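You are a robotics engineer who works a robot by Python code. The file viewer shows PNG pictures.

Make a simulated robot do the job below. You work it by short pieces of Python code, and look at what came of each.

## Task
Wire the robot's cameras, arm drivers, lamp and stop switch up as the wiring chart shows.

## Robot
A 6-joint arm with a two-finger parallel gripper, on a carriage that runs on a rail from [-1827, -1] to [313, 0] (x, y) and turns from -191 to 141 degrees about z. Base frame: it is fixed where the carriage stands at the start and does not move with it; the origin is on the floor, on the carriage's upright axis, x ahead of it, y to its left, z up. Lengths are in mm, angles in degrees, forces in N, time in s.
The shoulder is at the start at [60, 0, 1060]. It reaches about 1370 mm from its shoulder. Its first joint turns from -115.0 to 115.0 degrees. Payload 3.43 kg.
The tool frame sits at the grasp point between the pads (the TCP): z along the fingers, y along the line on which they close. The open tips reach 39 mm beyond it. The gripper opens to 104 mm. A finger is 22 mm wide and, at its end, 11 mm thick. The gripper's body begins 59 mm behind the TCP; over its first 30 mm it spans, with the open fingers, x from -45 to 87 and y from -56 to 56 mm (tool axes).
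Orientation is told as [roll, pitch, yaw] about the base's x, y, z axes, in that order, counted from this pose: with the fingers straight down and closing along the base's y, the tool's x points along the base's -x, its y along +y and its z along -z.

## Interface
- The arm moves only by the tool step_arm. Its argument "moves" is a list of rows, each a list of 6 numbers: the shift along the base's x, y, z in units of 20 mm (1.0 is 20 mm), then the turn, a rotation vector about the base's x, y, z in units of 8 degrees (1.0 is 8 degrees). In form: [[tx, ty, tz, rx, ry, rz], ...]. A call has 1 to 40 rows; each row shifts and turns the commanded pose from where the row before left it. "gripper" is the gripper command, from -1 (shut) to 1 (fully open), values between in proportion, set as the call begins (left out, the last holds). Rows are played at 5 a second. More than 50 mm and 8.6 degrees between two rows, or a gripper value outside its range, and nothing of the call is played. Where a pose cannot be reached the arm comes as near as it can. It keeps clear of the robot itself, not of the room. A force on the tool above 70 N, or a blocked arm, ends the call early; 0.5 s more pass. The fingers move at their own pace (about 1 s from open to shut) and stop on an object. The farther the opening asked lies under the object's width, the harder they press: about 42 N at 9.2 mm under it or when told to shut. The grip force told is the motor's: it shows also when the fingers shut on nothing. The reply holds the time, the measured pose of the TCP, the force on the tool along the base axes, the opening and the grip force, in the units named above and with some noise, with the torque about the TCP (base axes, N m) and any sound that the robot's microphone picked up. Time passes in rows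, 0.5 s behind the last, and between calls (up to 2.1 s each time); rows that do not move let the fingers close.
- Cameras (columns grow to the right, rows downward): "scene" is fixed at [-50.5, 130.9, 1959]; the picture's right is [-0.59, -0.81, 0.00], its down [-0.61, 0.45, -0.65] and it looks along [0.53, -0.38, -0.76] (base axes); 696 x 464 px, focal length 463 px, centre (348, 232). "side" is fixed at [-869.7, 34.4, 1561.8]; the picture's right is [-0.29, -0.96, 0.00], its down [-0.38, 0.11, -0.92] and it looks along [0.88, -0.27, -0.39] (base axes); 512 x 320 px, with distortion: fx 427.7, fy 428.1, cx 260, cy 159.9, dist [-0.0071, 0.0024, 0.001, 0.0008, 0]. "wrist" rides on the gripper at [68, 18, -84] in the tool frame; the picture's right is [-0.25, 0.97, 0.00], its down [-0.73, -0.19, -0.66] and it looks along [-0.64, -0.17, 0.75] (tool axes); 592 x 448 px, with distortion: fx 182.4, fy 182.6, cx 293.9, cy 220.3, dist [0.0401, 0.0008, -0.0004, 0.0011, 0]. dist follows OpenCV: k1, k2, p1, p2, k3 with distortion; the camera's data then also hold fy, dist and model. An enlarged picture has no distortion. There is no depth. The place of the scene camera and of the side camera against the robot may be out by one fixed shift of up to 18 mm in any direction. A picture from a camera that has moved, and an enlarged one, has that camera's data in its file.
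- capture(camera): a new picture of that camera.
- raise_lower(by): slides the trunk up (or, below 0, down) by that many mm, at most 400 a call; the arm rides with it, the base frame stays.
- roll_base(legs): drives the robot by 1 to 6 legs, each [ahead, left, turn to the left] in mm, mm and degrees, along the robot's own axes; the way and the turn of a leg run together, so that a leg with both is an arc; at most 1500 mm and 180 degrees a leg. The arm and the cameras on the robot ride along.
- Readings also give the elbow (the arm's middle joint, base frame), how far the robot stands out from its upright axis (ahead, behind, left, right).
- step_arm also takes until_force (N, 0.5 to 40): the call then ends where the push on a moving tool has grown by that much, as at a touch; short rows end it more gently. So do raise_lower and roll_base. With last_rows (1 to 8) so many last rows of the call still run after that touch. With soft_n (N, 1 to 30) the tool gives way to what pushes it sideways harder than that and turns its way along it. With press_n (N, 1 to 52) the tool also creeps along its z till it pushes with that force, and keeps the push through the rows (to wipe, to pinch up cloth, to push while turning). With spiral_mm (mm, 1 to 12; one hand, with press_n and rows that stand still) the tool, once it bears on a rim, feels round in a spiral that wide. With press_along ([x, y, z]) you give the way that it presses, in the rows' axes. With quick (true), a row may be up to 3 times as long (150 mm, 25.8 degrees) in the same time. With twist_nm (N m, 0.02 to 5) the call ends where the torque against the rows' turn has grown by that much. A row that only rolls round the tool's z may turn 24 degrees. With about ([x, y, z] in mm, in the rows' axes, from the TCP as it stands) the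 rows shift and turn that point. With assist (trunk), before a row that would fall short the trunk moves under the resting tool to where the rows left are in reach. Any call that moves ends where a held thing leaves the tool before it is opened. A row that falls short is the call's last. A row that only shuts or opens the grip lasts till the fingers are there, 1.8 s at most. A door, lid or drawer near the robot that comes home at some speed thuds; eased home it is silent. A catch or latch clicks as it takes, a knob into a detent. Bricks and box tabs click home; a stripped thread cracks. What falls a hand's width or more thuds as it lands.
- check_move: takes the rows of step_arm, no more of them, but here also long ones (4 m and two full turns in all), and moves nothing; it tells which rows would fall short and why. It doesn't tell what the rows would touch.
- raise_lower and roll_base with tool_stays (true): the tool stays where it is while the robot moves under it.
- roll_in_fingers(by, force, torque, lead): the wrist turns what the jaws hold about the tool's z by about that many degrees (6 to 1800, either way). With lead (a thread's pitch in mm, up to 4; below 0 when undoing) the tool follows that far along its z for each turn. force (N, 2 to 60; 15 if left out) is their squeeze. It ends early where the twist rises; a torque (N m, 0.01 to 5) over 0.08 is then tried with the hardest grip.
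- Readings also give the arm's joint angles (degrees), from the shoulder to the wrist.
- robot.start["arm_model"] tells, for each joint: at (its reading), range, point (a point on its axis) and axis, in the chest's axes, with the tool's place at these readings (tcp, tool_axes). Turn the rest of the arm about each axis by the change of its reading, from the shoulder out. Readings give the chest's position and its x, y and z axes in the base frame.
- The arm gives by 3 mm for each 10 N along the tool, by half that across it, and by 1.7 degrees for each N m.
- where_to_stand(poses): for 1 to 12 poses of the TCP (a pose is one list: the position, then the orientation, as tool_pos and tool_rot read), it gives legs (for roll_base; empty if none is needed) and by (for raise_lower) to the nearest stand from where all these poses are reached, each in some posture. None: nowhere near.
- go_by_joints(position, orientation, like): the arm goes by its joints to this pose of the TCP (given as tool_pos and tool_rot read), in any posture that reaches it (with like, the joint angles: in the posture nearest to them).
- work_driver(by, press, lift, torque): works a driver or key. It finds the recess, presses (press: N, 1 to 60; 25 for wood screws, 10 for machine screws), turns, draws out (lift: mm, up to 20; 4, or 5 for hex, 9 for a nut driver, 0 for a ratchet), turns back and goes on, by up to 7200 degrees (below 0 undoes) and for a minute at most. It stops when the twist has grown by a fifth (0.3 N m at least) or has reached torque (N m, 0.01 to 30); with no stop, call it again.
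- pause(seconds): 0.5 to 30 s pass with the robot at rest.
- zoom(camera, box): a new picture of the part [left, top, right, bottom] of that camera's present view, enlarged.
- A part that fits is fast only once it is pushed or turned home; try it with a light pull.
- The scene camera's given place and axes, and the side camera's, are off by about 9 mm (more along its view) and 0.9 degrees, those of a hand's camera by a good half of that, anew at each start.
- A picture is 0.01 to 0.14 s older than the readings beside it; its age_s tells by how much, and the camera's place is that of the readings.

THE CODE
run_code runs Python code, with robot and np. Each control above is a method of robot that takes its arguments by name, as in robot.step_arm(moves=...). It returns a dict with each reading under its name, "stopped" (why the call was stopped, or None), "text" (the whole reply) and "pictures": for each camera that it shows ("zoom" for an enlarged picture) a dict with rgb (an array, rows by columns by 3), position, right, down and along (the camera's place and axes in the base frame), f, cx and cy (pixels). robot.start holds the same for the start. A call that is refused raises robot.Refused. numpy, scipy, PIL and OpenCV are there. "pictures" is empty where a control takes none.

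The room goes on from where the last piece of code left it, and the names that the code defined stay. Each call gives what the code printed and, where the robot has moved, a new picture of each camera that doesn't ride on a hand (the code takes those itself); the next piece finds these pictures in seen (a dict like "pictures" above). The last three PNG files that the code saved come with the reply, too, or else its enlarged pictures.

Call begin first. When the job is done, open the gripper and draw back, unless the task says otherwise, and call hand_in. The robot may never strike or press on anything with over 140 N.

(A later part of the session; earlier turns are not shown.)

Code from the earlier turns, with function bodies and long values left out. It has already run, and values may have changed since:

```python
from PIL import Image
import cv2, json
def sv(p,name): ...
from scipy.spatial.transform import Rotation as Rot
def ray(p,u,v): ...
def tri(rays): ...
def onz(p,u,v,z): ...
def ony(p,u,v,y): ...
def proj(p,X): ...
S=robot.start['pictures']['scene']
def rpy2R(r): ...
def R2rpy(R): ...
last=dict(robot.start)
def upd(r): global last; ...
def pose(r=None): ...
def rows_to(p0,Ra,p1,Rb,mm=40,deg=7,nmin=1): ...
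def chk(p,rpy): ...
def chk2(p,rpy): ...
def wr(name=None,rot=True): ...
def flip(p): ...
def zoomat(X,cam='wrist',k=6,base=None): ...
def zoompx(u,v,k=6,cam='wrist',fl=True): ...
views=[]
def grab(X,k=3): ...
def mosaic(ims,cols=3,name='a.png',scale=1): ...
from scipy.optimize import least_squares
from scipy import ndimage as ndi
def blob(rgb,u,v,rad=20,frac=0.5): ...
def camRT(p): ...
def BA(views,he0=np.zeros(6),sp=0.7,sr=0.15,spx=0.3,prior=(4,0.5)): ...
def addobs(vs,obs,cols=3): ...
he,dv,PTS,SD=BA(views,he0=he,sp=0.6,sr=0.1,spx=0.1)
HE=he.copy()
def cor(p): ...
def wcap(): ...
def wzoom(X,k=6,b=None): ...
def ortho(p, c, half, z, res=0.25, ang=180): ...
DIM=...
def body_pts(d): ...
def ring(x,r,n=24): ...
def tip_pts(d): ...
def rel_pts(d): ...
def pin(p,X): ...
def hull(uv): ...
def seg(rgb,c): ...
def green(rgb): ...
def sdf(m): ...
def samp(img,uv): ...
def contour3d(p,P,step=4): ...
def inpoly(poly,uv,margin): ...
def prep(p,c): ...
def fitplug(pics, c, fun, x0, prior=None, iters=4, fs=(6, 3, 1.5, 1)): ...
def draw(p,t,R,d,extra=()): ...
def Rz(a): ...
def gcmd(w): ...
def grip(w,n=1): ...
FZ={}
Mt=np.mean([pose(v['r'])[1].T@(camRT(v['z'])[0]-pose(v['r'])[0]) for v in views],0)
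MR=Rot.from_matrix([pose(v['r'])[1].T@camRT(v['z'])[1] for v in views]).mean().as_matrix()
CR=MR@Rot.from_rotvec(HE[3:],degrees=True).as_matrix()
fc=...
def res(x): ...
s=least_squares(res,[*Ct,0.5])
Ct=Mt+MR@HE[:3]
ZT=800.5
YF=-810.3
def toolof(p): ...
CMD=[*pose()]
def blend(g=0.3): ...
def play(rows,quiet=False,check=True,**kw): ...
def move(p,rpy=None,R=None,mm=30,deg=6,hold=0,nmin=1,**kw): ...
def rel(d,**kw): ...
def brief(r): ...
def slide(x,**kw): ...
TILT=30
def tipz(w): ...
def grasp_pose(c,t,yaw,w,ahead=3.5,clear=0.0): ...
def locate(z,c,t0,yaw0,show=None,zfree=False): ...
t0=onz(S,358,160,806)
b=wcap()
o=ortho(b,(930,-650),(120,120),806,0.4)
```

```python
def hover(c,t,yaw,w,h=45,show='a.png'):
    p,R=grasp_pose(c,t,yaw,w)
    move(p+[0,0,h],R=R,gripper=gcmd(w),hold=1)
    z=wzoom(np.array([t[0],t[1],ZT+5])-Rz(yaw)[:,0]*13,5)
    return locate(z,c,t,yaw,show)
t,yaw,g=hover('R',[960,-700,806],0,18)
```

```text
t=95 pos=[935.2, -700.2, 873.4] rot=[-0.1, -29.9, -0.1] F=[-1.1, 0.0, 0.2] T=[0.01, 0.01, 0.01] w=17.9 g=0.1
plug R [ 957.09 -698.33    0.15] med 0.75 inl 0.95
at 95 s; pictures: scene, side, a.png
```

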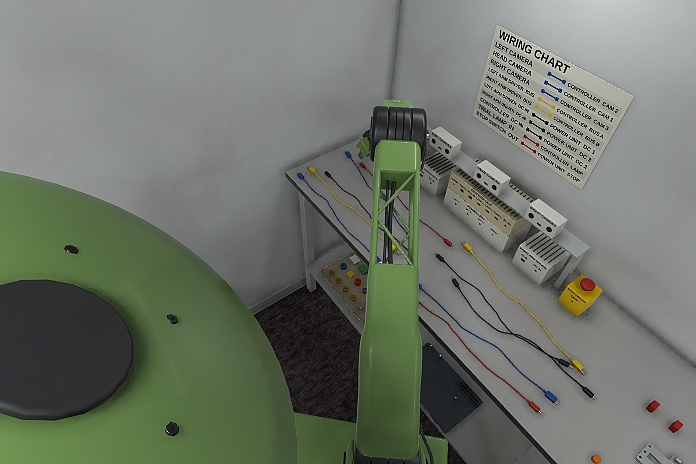

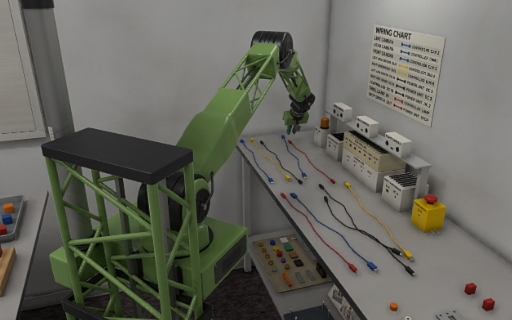

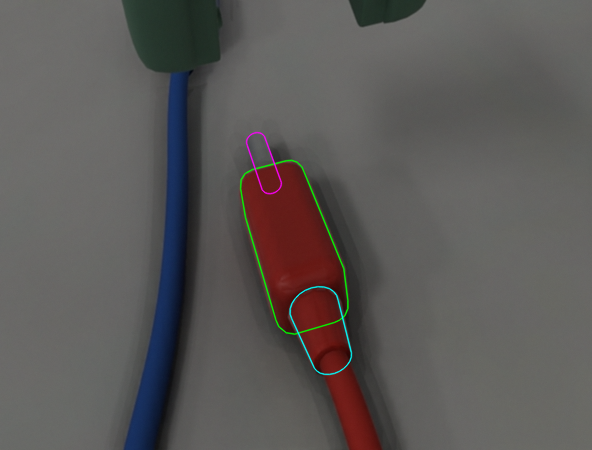

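```python
def descend(c,t,yaw,w,ahead=3.5):
    p,R=grasp_pose(c,t,yaw,w,ahead)
    move(p+[0,0,16],R=R,quiet=True,gripper=gcmd(w))
    r=play([[0,0,-0.15,0,0,0]]*4+[[0,0,-0.04,0,0,0]]*9,until_force=2.5)
    pp,RR=pose();print('low corner z %.1f'%((pp+RR@[11,0,tipz(w)])[2]))
    return r
def inhand_pic(k=6):
    b=wcap();p,R=toolof(b)
    return wzoom(p+R@[0,0,22],k,b)
descend('R',t,yaw,18)
z=inhand_pic();t1,yaw1,g=locate(z,'R',t,yaw,'a.png')
p,R=toolof(z);print(p,R2rpy(R),R.T@(t1-p),t1-p)
```

```text
t=98 pos=[932.2, -698.5, 825.2] rot=[-0.1, -29.8, -0.1] F=[-0.1, 0.8, 0.1] T=[0.02, 0.0, 0.0] w=17.9 g=0.1 | stopped in row 12: the force on the tool changed by as much as was asked; the commanded pose now lies on the r
low corner z 799.5
plug R [ 959.38 -696.54    3.47] med 1.36 inl 0.58
[ 933.   -699.5   827.06] [ -0.09 -29.82  -0.03] [-12.66   3.02  30.95] [ 26.38   2.96 -20.56]
at 99 s; pictures: scene, side, a.png
```

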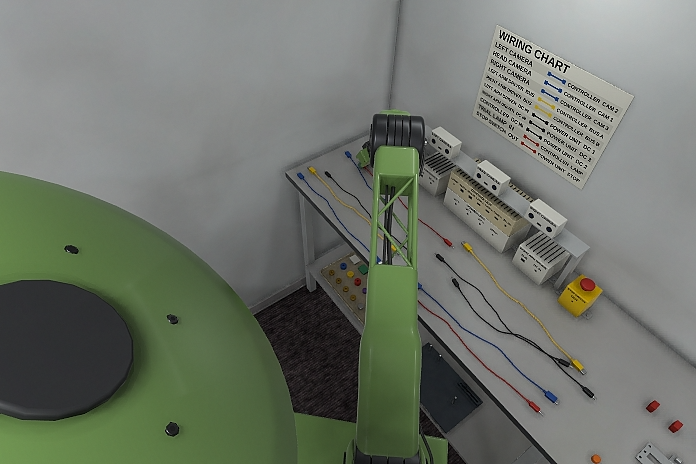

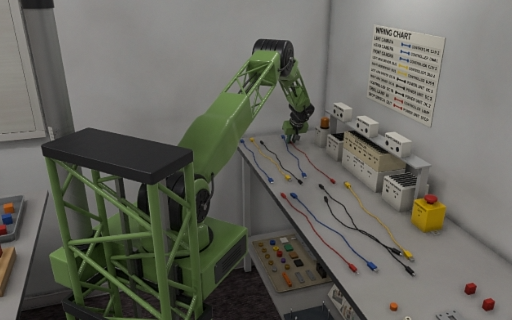

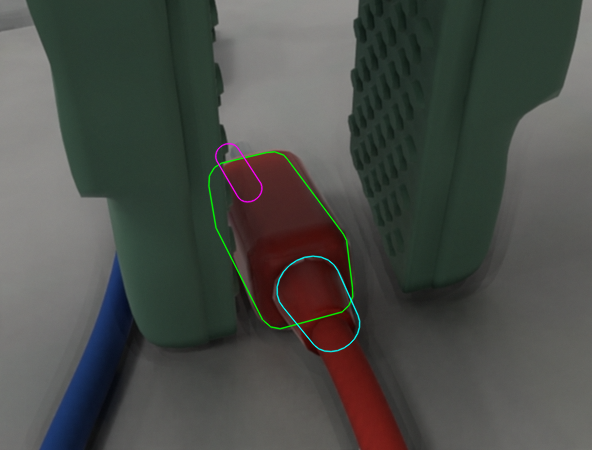

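```python
def intool(z):
    q={k:v for k,v in z.items()};q['position']=Ct.copy();q['right'],q['down'],q['along']=CR.T.copy();return q
RG=rpy2R([0,-TILT,0])   # tool axes in the plug-like frame (x fwd, z up)
def Ry(a): return Rot.from_euler('y',a,degrees=True).as_matrix()
def Rx(a): return Rot.from_euler('x',a,degrees=True).as_matrix()
def handfun(c):
    # x = fwd,left,up of the shoulder from the TCP; pitch (nose down +), yaw, roll
    return lambda x:(RG.T@x[:3],RG.T@Rz(x[4])@Ry(x[3])@Rx(x[5]),DIM[c])
def handfit(z,c,x0,sd,show=None):
    q=intool(z);x0=np.array(x0,float);sd=np.array(sd,float)
    x,e,g=fitplug([q],c,handfun(c),x0,prior=lambda x:np.repeat((x-x0)/sd,9)*0.6,iters=5,fs=(8,4,2,1.5,1.2))
    print('in hand',x,'med %.2f inl %.2f'%(e,g))
    im=draw(q,*handfun(c)(x))
    if show: sv(im,show)
    return x,im
r=play([[0]*6]*3,gripper=-1)
z=inhand_pic();up0=(RG@[11,0,tipz(18)])[2]+DIM['R']['H']/2;print(up0)
xh,im=handfit(z,'R',[24,0,up0,0,0,0],[3,.5,.3,.5,.5,.5])
zt=z
rel([0,0,25]);z=inhand_pic()
xh2,im2=handfit(z,'R',xh,[.5,.3,.5,3,.5,.5])
mosaic([im,im2,z['rgb']],name='a.png')
```

```text
t=100 pos=[932.2, -698.7, 825.3] rot=[-0.1, -30.0, 0.4] F=[-0.2, 0.7, -0.4] T=[0.0, -0.01, 0.02] w=11.7 g=41.7 | mean force: [-0.07, 0.14, 0.27]
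-20.168399307364524
in hand [ 25.59   0.41 -20.2   -0.02   0.93  -0.18] med 0.89 inl 0.77
t=100 pos=[929.9, -700.2, 849.7] rot=[0.0, -29.9, 0.4] F=[-1.3, 0.1, -1.1] T=[-0.01, -0.03, 0.0] w=11.7 g=41.3
in hand [ 25.48   0.38 -20.16   0.08   1.06  -0.2 ] med 1.01 inl 0.78
at 100 s; pictures: scene, side, a.png
```

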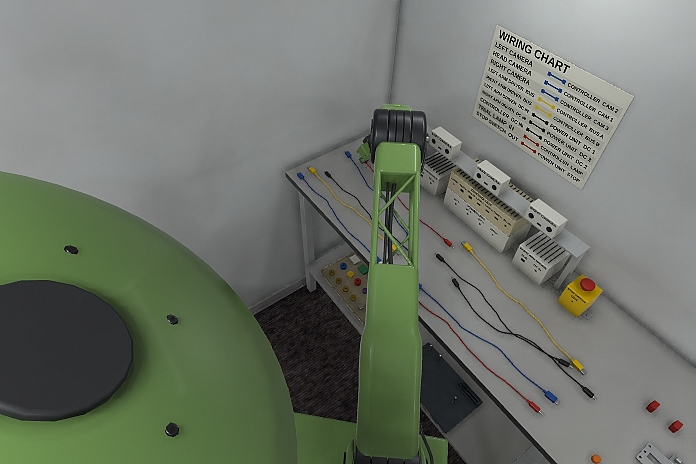

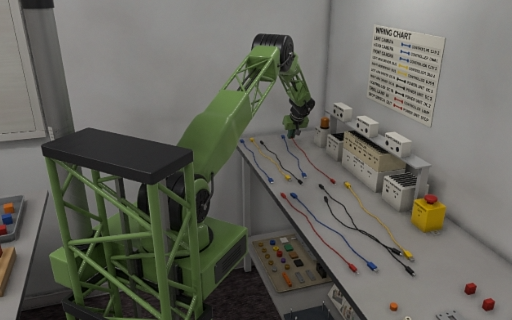

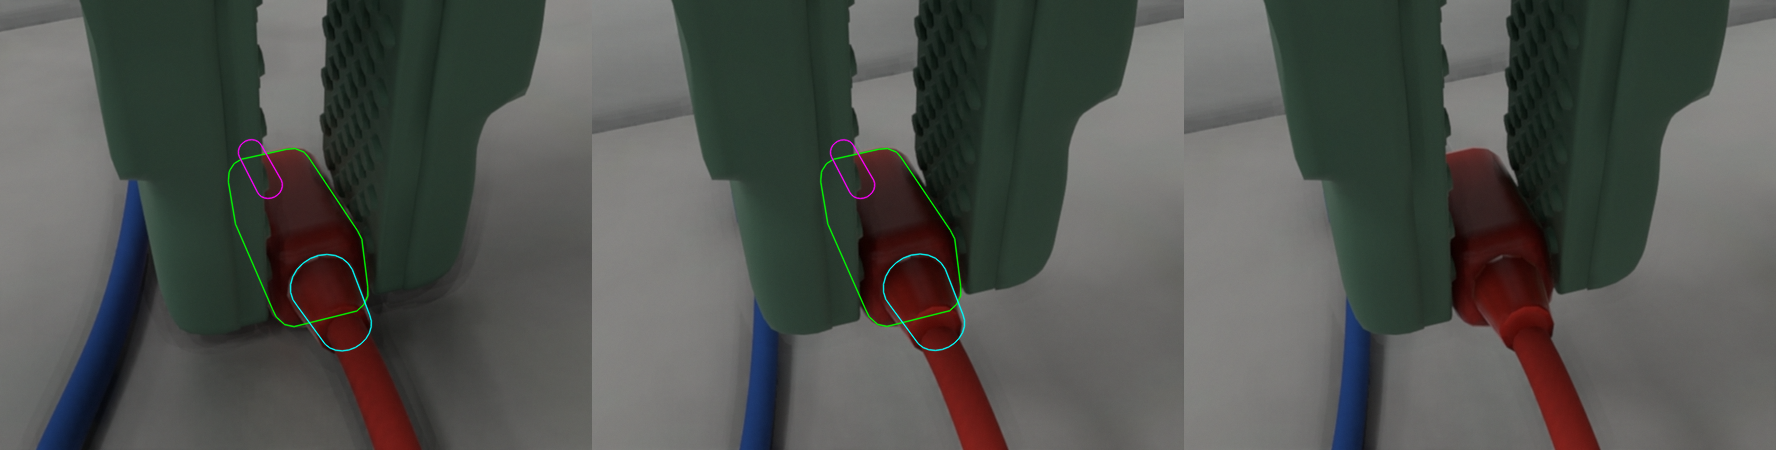

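```python
for n in PTS: PTS[n][1]=YF
xh,im=handfit(z,'R',[25.5,0,up0,0,0,0],[3,.6,.3,.3,.05,.3])
HELD=dict(c='R',x=xh)
def tip_tool():
    t,R,d=handfun(HELD['c'])(HELD['x']);return t+R@[d['Lt'],0,0]
def ins_R():
    # tool orientation that makes the plug level and square to the face
    t,R,d=handfun(HELD['c'])(HELD['x']);return Rz(-90)@R.T
def pre_pose(name,off):
    R=ins_R();return PTS[name]+np.array(off,float)-R@tip_tool(),R
USED=set()
SZ={n:((6,4.3) if 'BUS' in n else (6.3,2.6) if 'CAM' in n else (2,2) if n in('LIN','OUT','STOP','LAMP') else (3,3)) for n in PTS}
def sight(name,k=3,show=None,only=None):
    b=wcap();z=wzoom(PTS[name],k,b);rgb=z['rgb'];H,W=rgb.shape[:2]
    bad=green(rgb)|seg(rgb,'R')|seg(rgb,'B')
    if name!='OUT': bad|=seg(rgb,'Y')
    dist=ndi.distance_transform_edt(~bad);ob={};im=rgb.copy()
    for n,X in PTS.items():
        if n in USED or (only and n not in only): continue
        if (X-z['position'])@z['along']<20: continue
        u=pin(z,X)
        if not(14<u[0]<W-14 and 14<u[1]<H-14): continue
        a,h=SZ[n];cor4=pin(z,X+np.array([[a,0,h],[-a,0,h],[-a,0,-h],[a,0,-h]]))
        area=cv2.contourArea(cor4.astype(np.float32))*(1 if a!=h else 0.785)
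        rad=int(np.abs(cor4-u).max()*1.6+8)
        try: x,y,ar=blob(rgb,u[0],u[1],rad=rad)
        except Exception: continue
        ed=np.r_[cor4,(cor4+np.roll(cor4,1,0))/2]-u
        if a==h: ed=ed[4:]
        ok=0.65<ar/area<1.35 and np.hypot(x-u[0],y-u[1])<z['f']/150*3.5 and samp(dist,ed+[x,y]).min()>1.5
        cv2.drawMarker(im,(int(x),int(y)),(0,255,0) if ok else (255,0,0),cv2.MARKER_CROSS,9,1)
        if ok: ob[n]=(x,y)
    c,Rc=camRT(z)
    def res(x):
        q={'position':c+x[:3],'f':z['f'],'cx':z['cx'],'cy':z['cy']};q['right'],q['down'],q['along']=(Rot.from_rotvec(x[3:],degrees=True).as_matrix()@Rc).T
        return np.concatenate([(pin(q,PTS[n])-uv)/0.2 for n,uv in ob.items()]+[x[:3]/0.7,x[3:]/0.15])
    s=least_squares(res,np.zeros(6),loss='soft_l1',f_scale=2);x=s.x
    R2=Rot.from_rotvec(x[3:],degrees=True).as_matrix()@Rc@CR.T;p2=c+x[:3]-R2@Ct
    print('sight',list(ob),'corr',x,'res',np.abs(res(x)[:-6]).max()*0.2 if ob else None)
    tip=p2+R2@tip_tool();print(' tip-socket',tip-PTS[name],'cmd tip',CMD[0]+CMD[1]@tip_tool()-PTS[name])
    if show: sv(im,show)
    return tip-PTS[name],len(ob),im,R2
move([915,-700,885])
move([890,-715,885],[0,-30,-90])
p,R=pre_pose('LIN',[6,10,-2]);move(p,R=R,mm=15,hold=1)
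e,n,im,R2=sight('LIN',k=4)
z=inhand_pic();x2,im2=handfit(z,'R',xh,[.3,.3,.3,3,.05,.5])
mosaic([im,im2],cols=2,name='a.png')
```

```text
in hand [ 25.75   0.01 -20.29   0.09   0.01  -0.03] med 0.85 inl 0.67
t=101 pos=[913.7, -700.6, 886.3] rot=[0.0, -29.9, 0.4] F=[-0.4, 0.3, -0.1] T=[0.01, -0.01, 0.02] w=11.7 g=41.5
t=105 pos=[892.6, -714.4, 885.2] rot=[0.1, -30.5, -90.0] F=[-0.5, 0.5, 0.2] T=[-0.01, 0.01, 0.03] w=11.7 g=42.2
t=106 pos=[886.6, -760.7, 864.7] rot=[0.2, -30.5, -89.9] F=[0.0, -1.1, -0.2] T=[-0.01, 0.0, 0.0] w=11.7 g=42.0
sight [] corr [0. 0. 0. 0. 0. 0.] res None
 tip-socket [ 9.   10.19 -0.24] cmd tip [ 6.9   9.9  -1.47]
in hand [ 25.7    0.08 -20.46   0.4    0.02  -0.13] med 1.10 inl 0.65
at 106 s; pictures: scene, side, a.png
```

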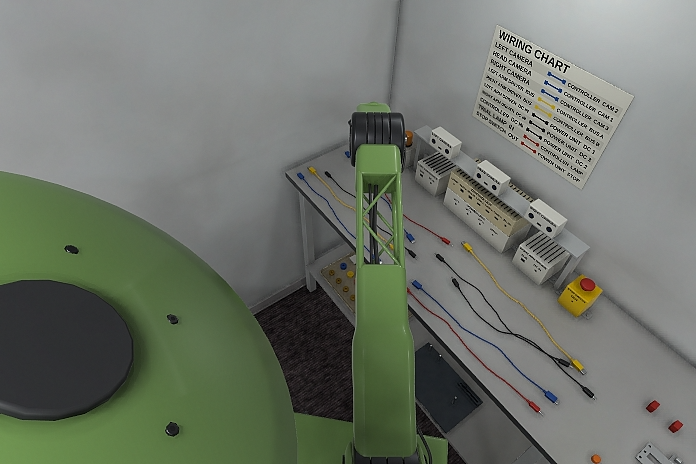

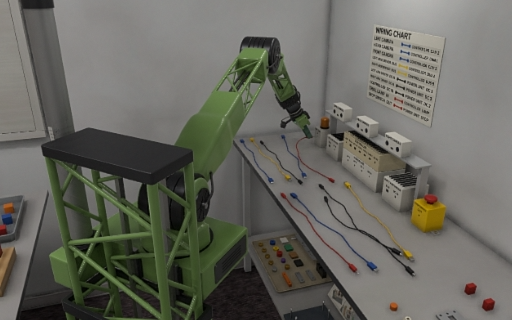

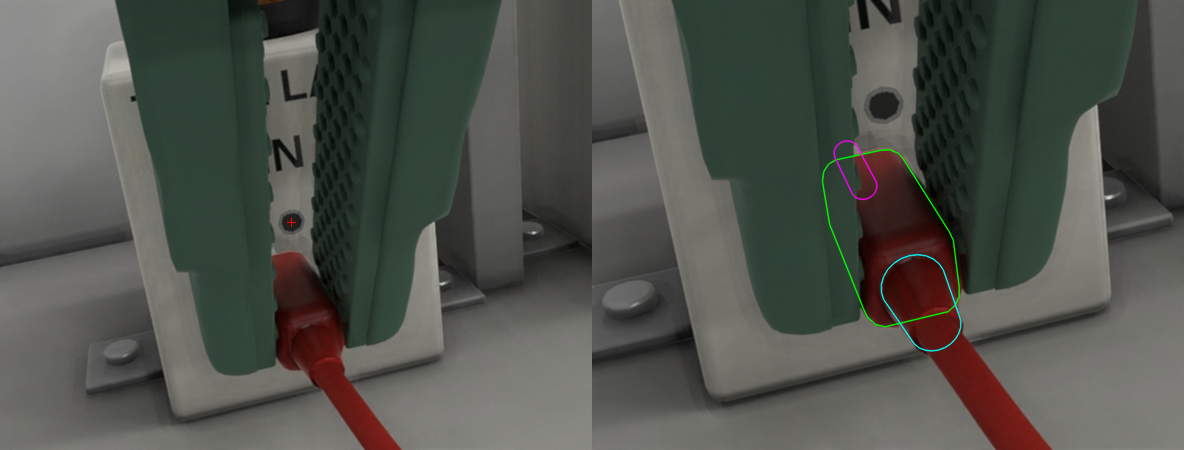

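```python
import inspect
def sight(name,k=3,show=None,only=None,verbose=False):
    b=wcap();z=wzoom(PTS[name],k,b);rgb=z['rgb'];H,W=rgb.shape[:2]
    bad=green(rgb)|seg(rgb,'R')|seg(rgb,'B')
    if name!='OUT': bad|=seg(rgb,'Y')
    bad=ndi.binary_opening(bad,iterations=2)
    lab,nl=ndi.label(bad);sz=ndi.sum(bad,lab,range(1,nl+1));bad=np.isin(lab,1+np.nonzero(sz>1500)[0])
    dist=ndi.distance_transform_edt(~bad);ob={};im=rgb.copy()
    for n,X in PTS.items():
        if n in USED or (only and n not in only): continue
        if (X-z['position'])@z['along']<20: continue
        u=pin(z,X)
        if not(14<u[0]<W-14 and 14<u[1]<H-14): continue
        a,h=SZ[n];cor4=pin(z,X+np.array([[a,0,h],[-a,0,h],[-a,0,-h],[a,0,-h]]))
        area=cv2.contourArea(cor4.astype(np.float32))*(1 if a!=h else 0.785)
        rad=int(np.abs(cor4-u).max()*1.6+10)
        try: x,y,ar=blob(rgb,u[0],u[1],rad=rad,frac=0.35);x,y,ar=blob(rgb,x,y,rad=rad,frac=0.35)
        except Exception: continue
        ed=np.r_[cor4,(cor4+np.roll(cor4,1,0))/2]-u
        if a==h: ed=ed[4:]
        dm=samp(dist,ed+[x,y]).min()
        ok=0.6<ar/area<1.4 and np.hypot(x-u[0],y-u[1])<z['f']/150*4 and dm>1.5
        if verbose: print(n,ar/area,x-u[0],y-u[1],dm)
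        cv2.drawMarker(im,(int(x),int(y)),(0,255,0) if ok else (255,0,0),cv2.MARKER_CROSS,9,1)
        if ok: ob[n]=(x,y)
    c,Rc=camRT(z)
    def res(x):
        q={'position':c+x[:3],'f':z['f'],'cx':z['cx'],'cy':z['cy']};q['right'],q['down'],q['along']=(Rot.from_rotvec(x[3:],degrees=True).as_matrix()@Rc).T
        return np.concatenate([(pin(q,PTS[n])-uv)/0.2 for n,uv in ob.items()]+[x[:3]/0.8,x[3:]/0.15])
    s=least_squares(res,np.zeros(6),loss='soft_l1',f_scale=2);x=s.x
    R2=Rot.from_rotvec(x[3:],degrees=True).as_matrix()@Rc@CR.T;p2=c+x[:3]-R2@Ct
    print('sight',list(ob),'corr',x,'res %.2f'%(np.abs(res(x)[:-6]).max()*0.2 if ob else -1))
    tip=p2+R2@tip_tool();print(' tip-socket',tip-PTS[name],'cmd tip',CMD[0]+CMD[1]@tip_tool()-PTS[name],'rpy',R2rpy(R2))
    if show: sv(im,show)
    return tip-PTS[name],len(ob),im,R2
e,n,im,R2=sight('LIN',k=4,verbose=True)
for d in ([0,-4,0],[0,0,-3],[0,0,3]):
    play([[*(np.array(d)/20),0,0,0]],check=False)
    e,n,im,R2=sight('LIN',k=4,verbose=True)
```

```text
LIN 1.2801248936977796 -3.9278099904977353 -2.719950440956609 12.567352736190623
sight ['LIN'] corr [-0.58  0.29 -0.54  0.06  0.01 -0.06] res 0.01
 tip-socket [ 8.26 10.56 -0.93] cmd tip [ 6.9   9.9  -1.47] rpy [  0.21 -30.49 -89.99]
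t=107 pos=[885.1, -764.4, 863.6] rot=[0.2, -30.5, -90.0] F=[0.0, -0.5, -0.4] T=[0.0, -0.03, -0.01] w=11.7 g=41.9
LIN 1.291002105835258 -1.4505176051293915 -4.760957343286151 12.22105866346924
sight ['LIN'] corr [-0.08  0.3  -0.81  0.08 -0.01 -0.01] res 0.01
 tip-socket [ 7.73  6.31 -1.38] cmd tip [ 7.05  5.92 -1.44] rpy [  0.17 -30.38 -90.  ]
t=108 pos=[885.0, -765.2, 860.5] rot=[0.2, -30.5, -90.0] F=[1.1, 0.9, -0.8] T=[0.0, 0.0, -0.01] w=11.7 g=41.6
LIN 1.2654516418525774 -2.078993208913573 -3.253972065870613 13.79722993589116
sight ['LIN'] corr [-0.24  0.25 -0.58  0.06 -0.   -0.03] res 0.01
 tip-socket [ 8.12  6.87 -4.38] cmd tip [ 7.13  5.7  -4.44] rpy [  0.14 -30.36 -90.  ]
t=108 pos=[885.0, -764.2, 864.9] rot=[0.2, -30.5, -90.0] F=[-0.8, 1.2, -0.4] T=[0.0, 0.02, -0.01] w=11.7 g=42.2
LIN 1.2416569035105212 3.9763530068634623 -9.479734547290008 13.117565070018795
sight ['LIN'] corr [ 1.    0.29 -1.52  0.12 -0.05  0.08] res 0.02
 tip-socket [ 7.82  5.22 -2.82] cmd tip [ 7.19  5.84 -1.02] rpy [  0.23 -30.33 -89.97]
at 108 s; pictures: scene, side, 376_zoom.png, 379_zoom.png, 382_zoom.png
```

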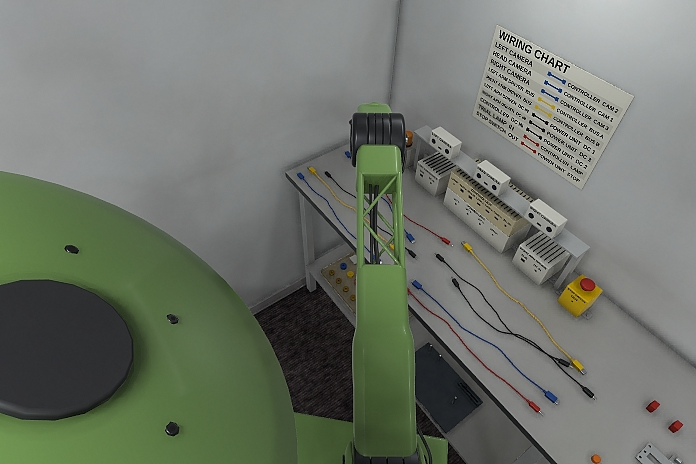

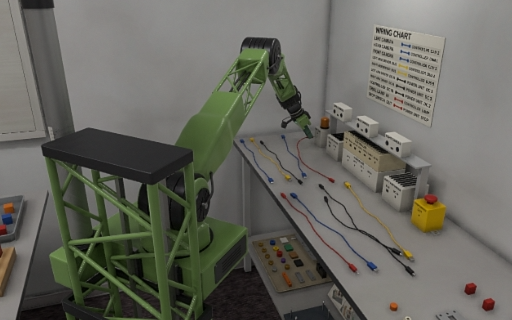

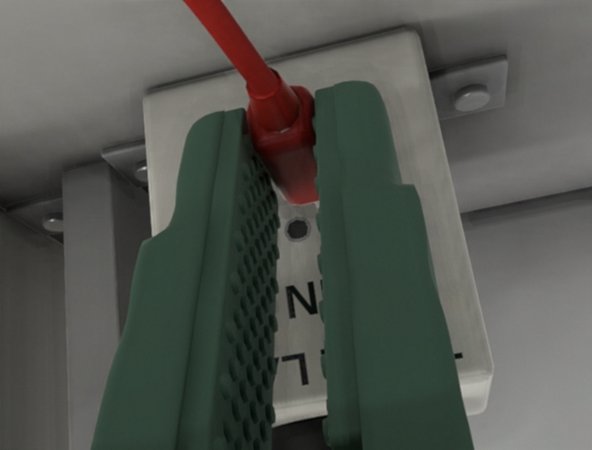

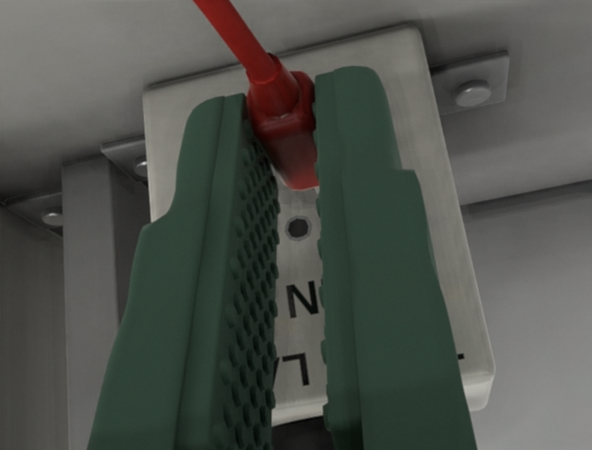

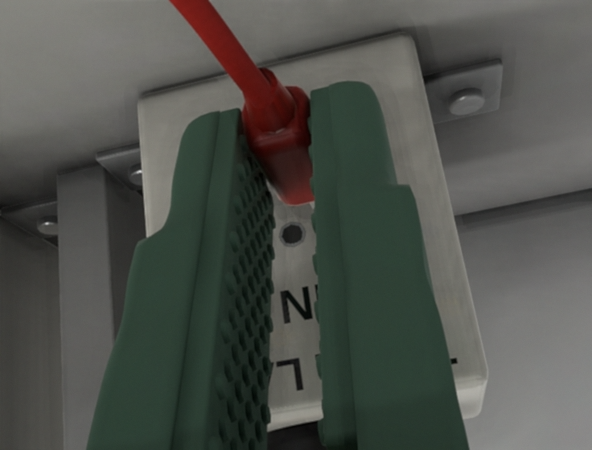

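```python
def step(d,n=1,**kw):
    kw.setdefault('check',False)
    return play([[*(np.array(d,float)/20/n),0,0,0]]*n,**kw)
def depth(name):
    p,R=pose();return p+R@tip_tool()-PTS[name]
step([-7.9,-3,2.3])
r=step([0,-19,0],n=38,until_force=6);print(depth('LIN'));print(r['text'])
r=upd(robot.pause(seconds=1));brief(r);print(depth('LIN'))
z=inhand_pic();x2,im2=handfit(z,'R',xh,[.3,.3,.3,3,.05,.5])
zs=zoomat(PTS['LIN'],'side',6)
mosaic([im2,zs['rgb']],cols=2,name='a.png')
```

```text
t=109 pos=[877.7, -768.7, 865.3] rot=[0.2, -30.5, -90.0] F=[0.1, -0.1, -0.1] T=[0.03, 0.0, 0.04] w=11.7 g=41.9
t=114 pos=[878.6, -777.0, 866.9] rot=[0.2, -30.1, -89.9] F=[0.5, -0.3, -0.4] T=[0.0, -0.03, 0.06] w=11.7 g=41.8 | stopped in row 25: the force on the tool changed by as much as was asked; the commanded pose now lies on the r
[ 0.99 -6.49  1.68]
time: 114.1
tool_pos: [878.6, -777.0, 866.9]
tool_rot: [0.2, -30.1, -89.9]
ft_force: [0.5, -0.3, -0.4]
torque: [0.0, -0.03, 0.06]
grip_width: 11.7
grasp_force: 41.8
joint angles: [-8.6, 66.7, 0.0, 60.6, -38.4, 40.1, 80.2]
elbow: [561.8, -433.6, 1291.7]
joints allow a turn about the tool's z of: [90.0, -250.0]
trunk travel left (down, up): [-678.0, 312.0]
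robot x, y, heading: [-4.4, 3.5, -45.4]
stands out: [1204.0, 1537.0, 483.0, 1560.0]
chest position: [-2.0, 0.1, 1062.2]
chest axes: [[0.7016, -0.7126, 0.0], [0.7126, 0.7016, 0.0], [0.0, 0.0, 1.0]]
stopped in row 25: the force on the tool changed by as much as was asked; the commanded pose now lies on the row's line, as far along as the tool got
t=115 pos=[878.6, -777.0, 866.9] rot=[0.1, -30.1, -90.0] F=[0.4, -0.4, 0.7] T=[-0.07, 0.0, 0.04] w=11.7 g=42.0 | mean force: [0.87, -0.07, 0.09]
[ 0.86 -6.49  1.68]
in hand [ 25.71   0.03 -20.45   0.23   0.02  -0.08] med 1.51 inl 0.67
at 115 s; pictures: scene, side, a.png
```

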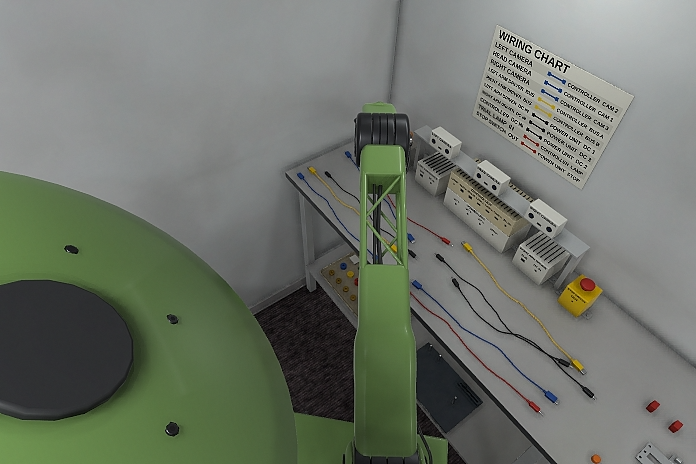

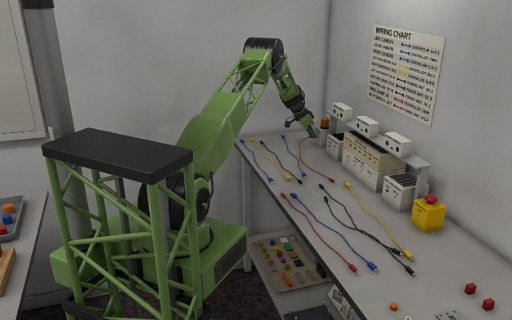

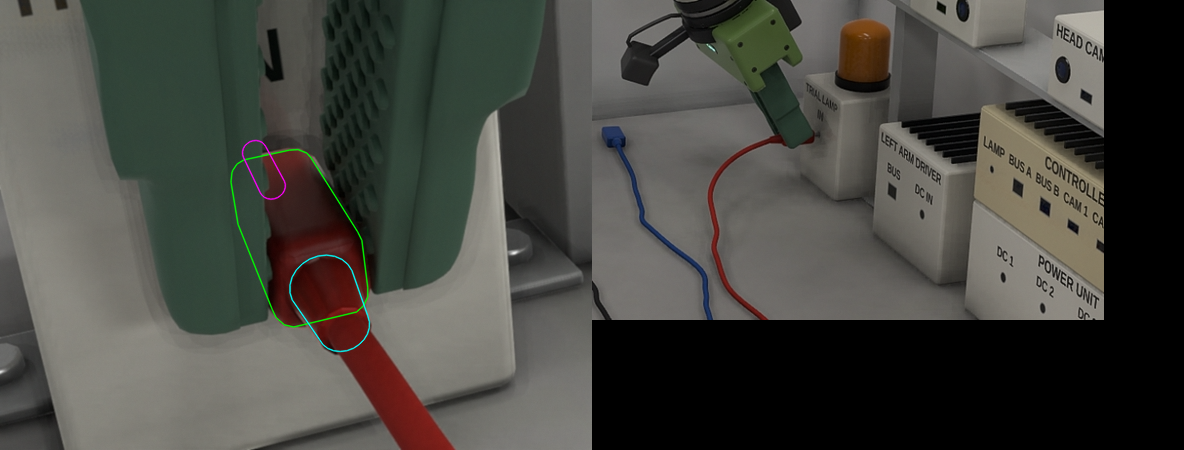

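```python
for i in range(8):
    r=step([0,-1.5,0],n=3,until_force=20);print(depth('LIN'))
    if r['stopped'] or r['ft_force'][1]>16: break
z=inhand_pic();x2,im2=handfit(z,'R',xh,[.3,.3,.3,3,.05,.5])
zs=zoomat(PTS['LIN'],'side',10)
mosaic([im2,zs['rgb']],cols=2,name='a.png')
```

```text
t=116 pos=[878.6, -777.0, 867.0] rot=[0.2, -30.1, -89.9] F=[1.3, 1.1, 0.8] T=[0.0, -0.03, 0.07] w=11.7 g=42.3
[ 0.99 -6.49  1.78]
t=117 pos=[878.6, -777.1, 867.1] rot=[0.1, -29.9, -89.8] F=[-0.1, 7.2, -0.8] T=[0.15, -0.01, 0.01] w=11.7 g=41.9
[ 0.99 -6.52  1.74]
t=118 pos=[877.0, -778.2, 865.4] rot=[0.0, -29.7, -89.8] F=[-1.9, 10.0, -0.5] T=[0.22, 0.03, -0.07] w=11.7 g=42.3
[-0.67 -7.54 -0.1 ]
t=119 pos=[878.4, -782.9, 866.3] rot=[0.0, -29.8, -89.8] F=[-1.5, 6.9, -1.4] T=[0.19, 0.03, -0.03] w=11.7 g=41.7 | heard: snap
[  0.73 -12.28   0.87]
t=119 pos=[878.4, -783.0, 866.3] rot=[0.0, -29.8, -89.8] F=[0.7, 8.6, -1.8] T=[0.19, -0.01, 0.0] w=11.7 g=42.1
[  0.73 -12.38   0.87]
t=120 pos=[878.3, -783.1, 866.4] rot=[0.1, -29.8, -89.9] F=[-2.2, 11.2, -1.3] T=[0.23, 0.06, -0.05] w=11.7 g=41.7
[  0.63 -12.48   0.97]
t=121 pos=[878.3, -783.1, 866.5] rot=[0.0, -29.7, -90.0] F=[-4.1, 14.2, -1.5] T=[0.27, 0.05, -0.12] w=11.7 g=41.7
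[  0.49 -12.44   1.  ]
t=122 pos=[878.3, -783.2, 866.5] rot=[-0.2, -29.5, -89.9] F=[-2.8, 17.6, -2.1] T=[0.32, 0.08, -0.05] w=11.7 g=41.7
[  0.43 -12.47   0.86]
in hand [ 25.72   0.07 -20.46   0.35   0.02  -0.19] med 1.13 inl 0.66
at 122 s; pictures: scene, side, a.png
```

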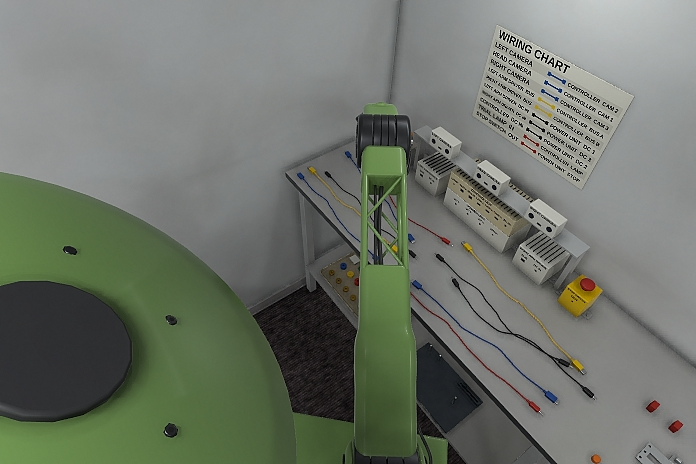

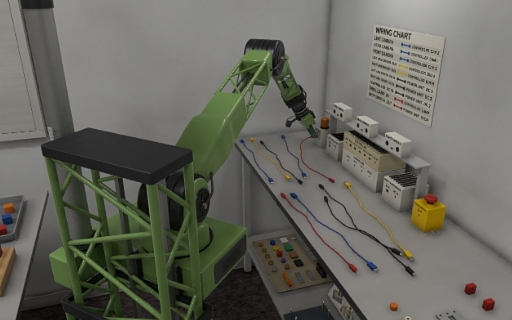

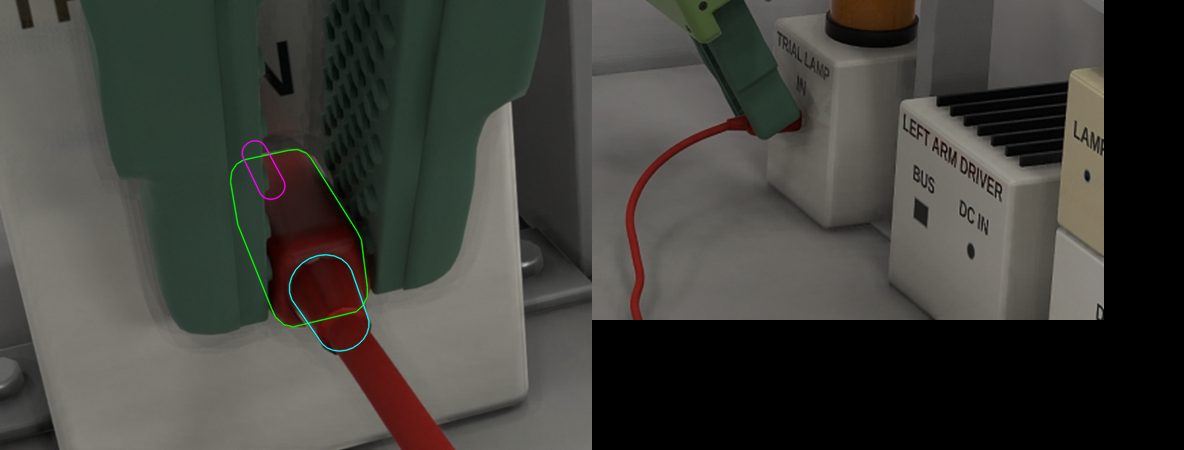

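```python
def meanF():
    r=upd(robot.pause(seconds=0.8));return np.array(r['mean force'])
for i in range(8):
    F=meanF();print(F,depth('LIN'))
    if F[1]<-2.5: break
    step([0,min(4,max(1,(F[1]+3)*0.35)),0],n=2,quiet=True)
step([0,-4,0],n=4);F=meanF();print(F,depth('LIN'))
```

```text
[-2.43 17.22 -1.79] [  0.43 -12.47   0.86]
[ 0.2   8.55 -1.7 ] [  0.46 -12.52   1.04]
[ 1.3  -3.71 -0.94] [  0.41 -12.42   1.04]
t=127 pos=[878.4, -783.0, 866.4] rot=[0.0, -29.9, -90.3] F=[-0.6, 7.7, -0.5] T=[0.15, 0.0, 0.0] w=11.7 g=41.9
[ 0.23  6.88 -0.97] [  0.42 -12.52   1.04]
at 127 s; pictures: scene, side
```

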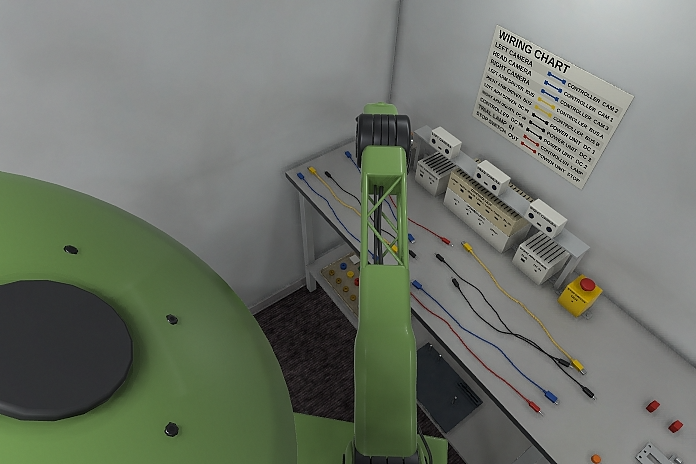

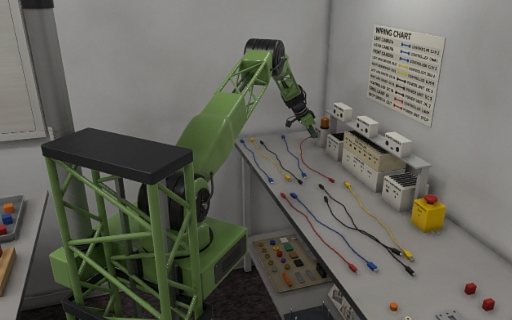

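```python
def unload():
    for i in range(4):
        F=meanF()
        if np.linalg.norm(F)<2: break
        step(np.clip(F*[0.2,0.33,0.3],-4,4),n=1,quiet=True)
    return F
def release(name,w=None,back=45):
    print('F',unload())
    w=w or DIM[HELD['c']]['W']+8
    play([[0]*6]*2,gripper=gcmd(w),check=False,quiet=True)
    USED.add(name)
    v=np.array([0,0.5,0.866])
    step(v*15,n=3,quiet=True);step(v*(back-15),n=2)
release('LIN')
z=wzoom(PTS['LIN']+[0,15,0],5)
d=DIM['R'];im=draw(z,PTS['LIN'],Rz(-90),d)
zs=zoomat(PTS['LIN'],'scene',10)
mosaic([im,zs['rgb']],cols=2,name='a.png')
```

```text
F [0.17 0.03 0.32]
t=134 pos=[877.8, -761.8, 903.9] rot=[0.3, -30.1, -90.3] F=[0.3, -0.1, 0.6] T=[0.0, 0.0, -0.03] w=18.8 g=0.1
at 133 s; pictures: scene, side, a.png
```

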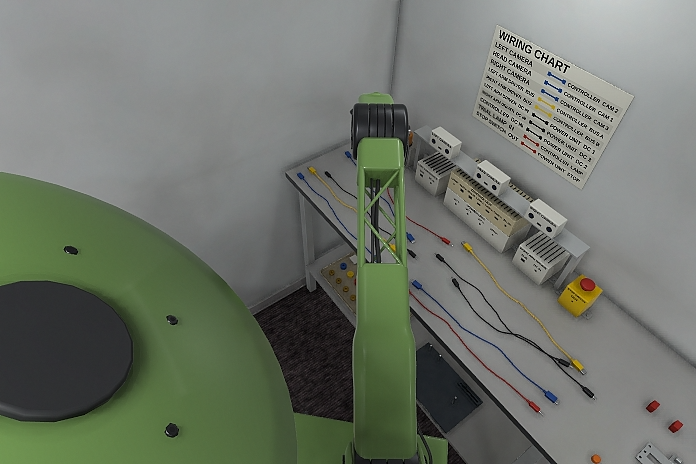

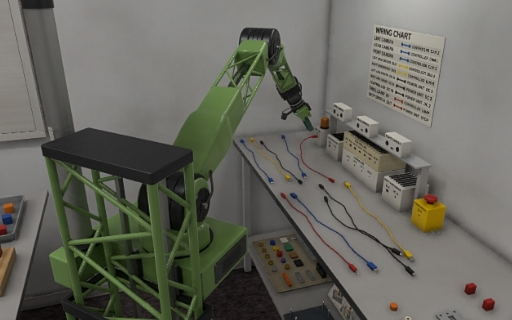

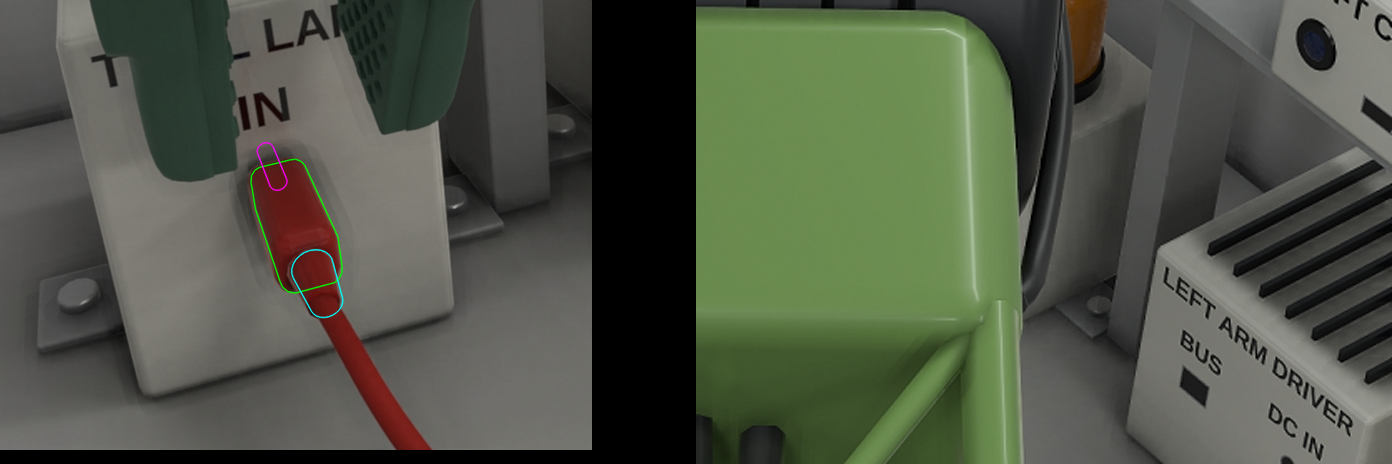

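```python
def gridded(p,c,half,z=806,res=0.5,sp=50):
    hx,hy=(half,half) if np.isscalar(half) else half
    o=ortho(p,c,(hx,hy),z,res).copy()
    for x in np.arange(np.ceil((c[0]-hx)/sp)*sp,c[0]+hx,sp):
        u=int((c[0]+hx-x)/res);cv2.line(o,(u,0),(u,8),(0,255,255),1);cv2.putText(o,'%d'%x,(u-14,22),0,0.4,(0,255,255),1)
        for y in np.arange(np.ceil((c[1]-hy)/sp)*sp,c[1]+hy,sp):
            v=int((y-(c[1]-hy))/res);cv2.drawMarker(o,(u,v),(0,255,255),cv2.MARKER_CROSS,5,1)
    for y in np.arange(np.ceil((c[1]-hy)/sp)*sp,c[1]+hy,sp):
        v=int((y-(c[1]-hy))/res);cv2.putText(o,'%d'%y,(2,v+4),0,0.4,(0,255,255),1)
    return o
def look(c,half=(220,180),name='a.png',res=0.5):
    b=wcap();z=wzoom([c[0],c[1],806],1.3,b) if False else b
    o=gridded(z,c,half,res=res);sv(o,name);return b
move([800,-690,980])
move([570,-680,960],[0,-20,-170])
b=look((560,-650),(200,160));sv(b,'b.png')
```

```text
t=135 pos=[800.6, -690.1, 981.0] rot=[0.4, -30.1, -90.3] F=[-1.0, 0.1, -0.2] T=[0.0, 0.01, 0.0] w=18.8 g=0.0
t=138 pos=[569.9, -678.7, 959.0] rot=[-0.1, -20.2, -169.9] F=[1.0, -0.2, 0.5] T=[0.01, -0.03, 0.03] w=18.8 g=0.1
at 138 s; pictures: scene, side, a.png, b.png
```

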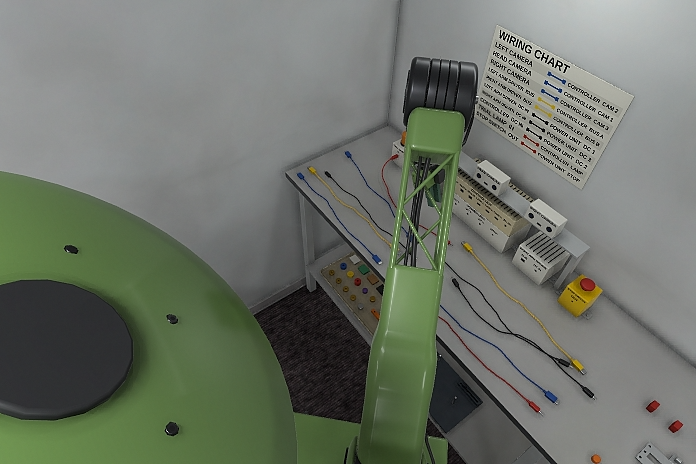

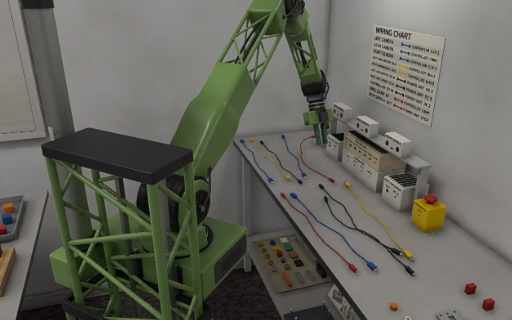

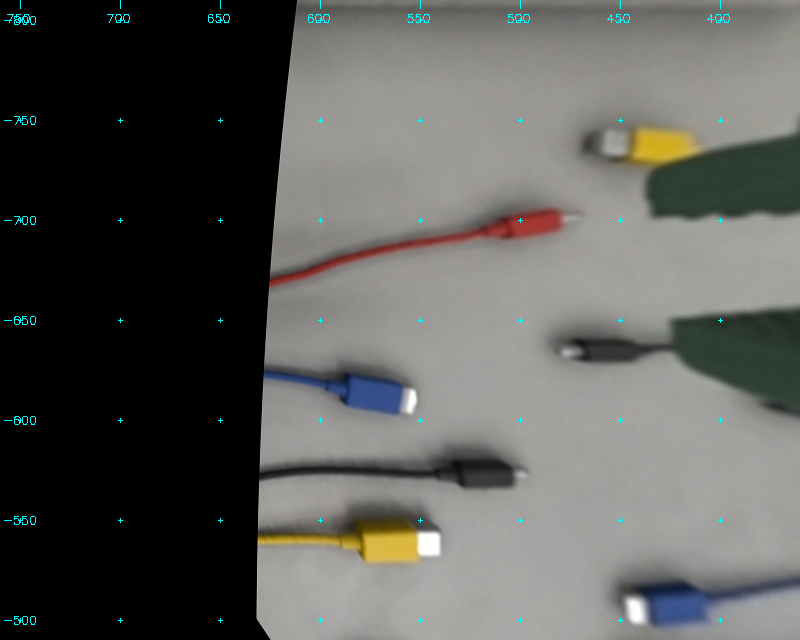

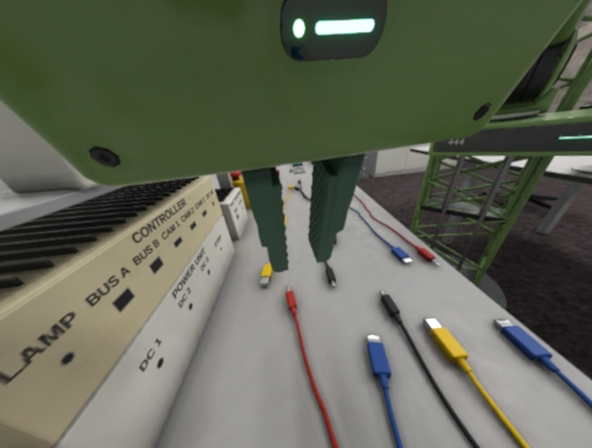

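```python
def close_on(c,w,ahead=3.5):
    d=DIM[c]
    r=play([[0]*6]*3,gripper=-1,check=False)
    z=inhand_pic();up0=(RG@[11,0,tipz(w)])[2]+d['H']/2
    fw=(RG@[-11,0,tipz(d['W'])])[0]+ahead
    xh,im=handfit(z,c,[fw,0.1,up0,0,0,0],[3,.4,.25,.3,.05,.3])
    HELD.update(c=c,x=xh,z0=z)
    return im
def pick(c,t,yaw,w=None,ahead=3.5,h=45):
    w=w or DIM[c]['W']+8
    t,yaw,g=hover(c,t,yaw,w,h,show='h.png');im0=np.array(Image.open('h.png'))
    if g<0.6: print('poor fit');return False
    descend(c,t,yaw,w,ahead)
    p,R=pose();lz=(p+R@[11,0,tipz(w)])[2]
    if lz>ZT+2.3: print('too high');sv(inhand_pic(),'b.png');return False
    im=close_on(c,w,ahead)
    rel([0,0,25]);z=inhand_pic()
    x2,im2=handfit(z,c,HELD['x'],[.3,.3,.3,3,.05,.5])
    mosaic([im0,im,im2],name='h.png');return True
pick('R',[480,-701,806],-170)
```

```text
t=140 pos=[501.5, -696.9, 871.1] rot=[-0.2, -29.9, -169.8] F=[-0.2, 0.1, -0.1] T=[-0.01, 0.02, 0.0] w=18.8 g=0.0
plug R [ 483.54 -700.05 -170.29] med 1.09 inl 0.92
t=143 pos=[506.8, -696.2, 826.5] rot=[-0.2, -29.8, -169.9] F=[0.0, -0.1, 0.5] T=[0.01, 0.0, 0.04] w=18.8 g=0.1 | stopped in row 11: the force on the tool changed by as much as was asked; the commanded pose now lies on the r
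low corner z 800.7
t=144 pos=[506.7, -696.2, 826.4] rot=[-0.2, -29.8, -169.9] F=[-0.2, 0.3, -0.6] T=[0.04, 0.02, 0.0] w=12.1 g=41.9 | mean force: [-0.26, 0.03, 0.26]
in hand [ 23.98   0.01 -20.24   0.03   0.     0.06] med 1.23 inl 0.76
t=145 pos=[507.7, -696.4, 849.5] rot=[-0.3, -29.9, -169.9] F=[0.2, 0.3, -0.3] T=[0.01, 0.0, -0.03] w=12.1 g=41.7
in hand [ 23.93   0.   -20.21   0.2    0.01   0.21] med 0.94 inl 0.85
at 145 s; pictures: scene, side, h.png
```

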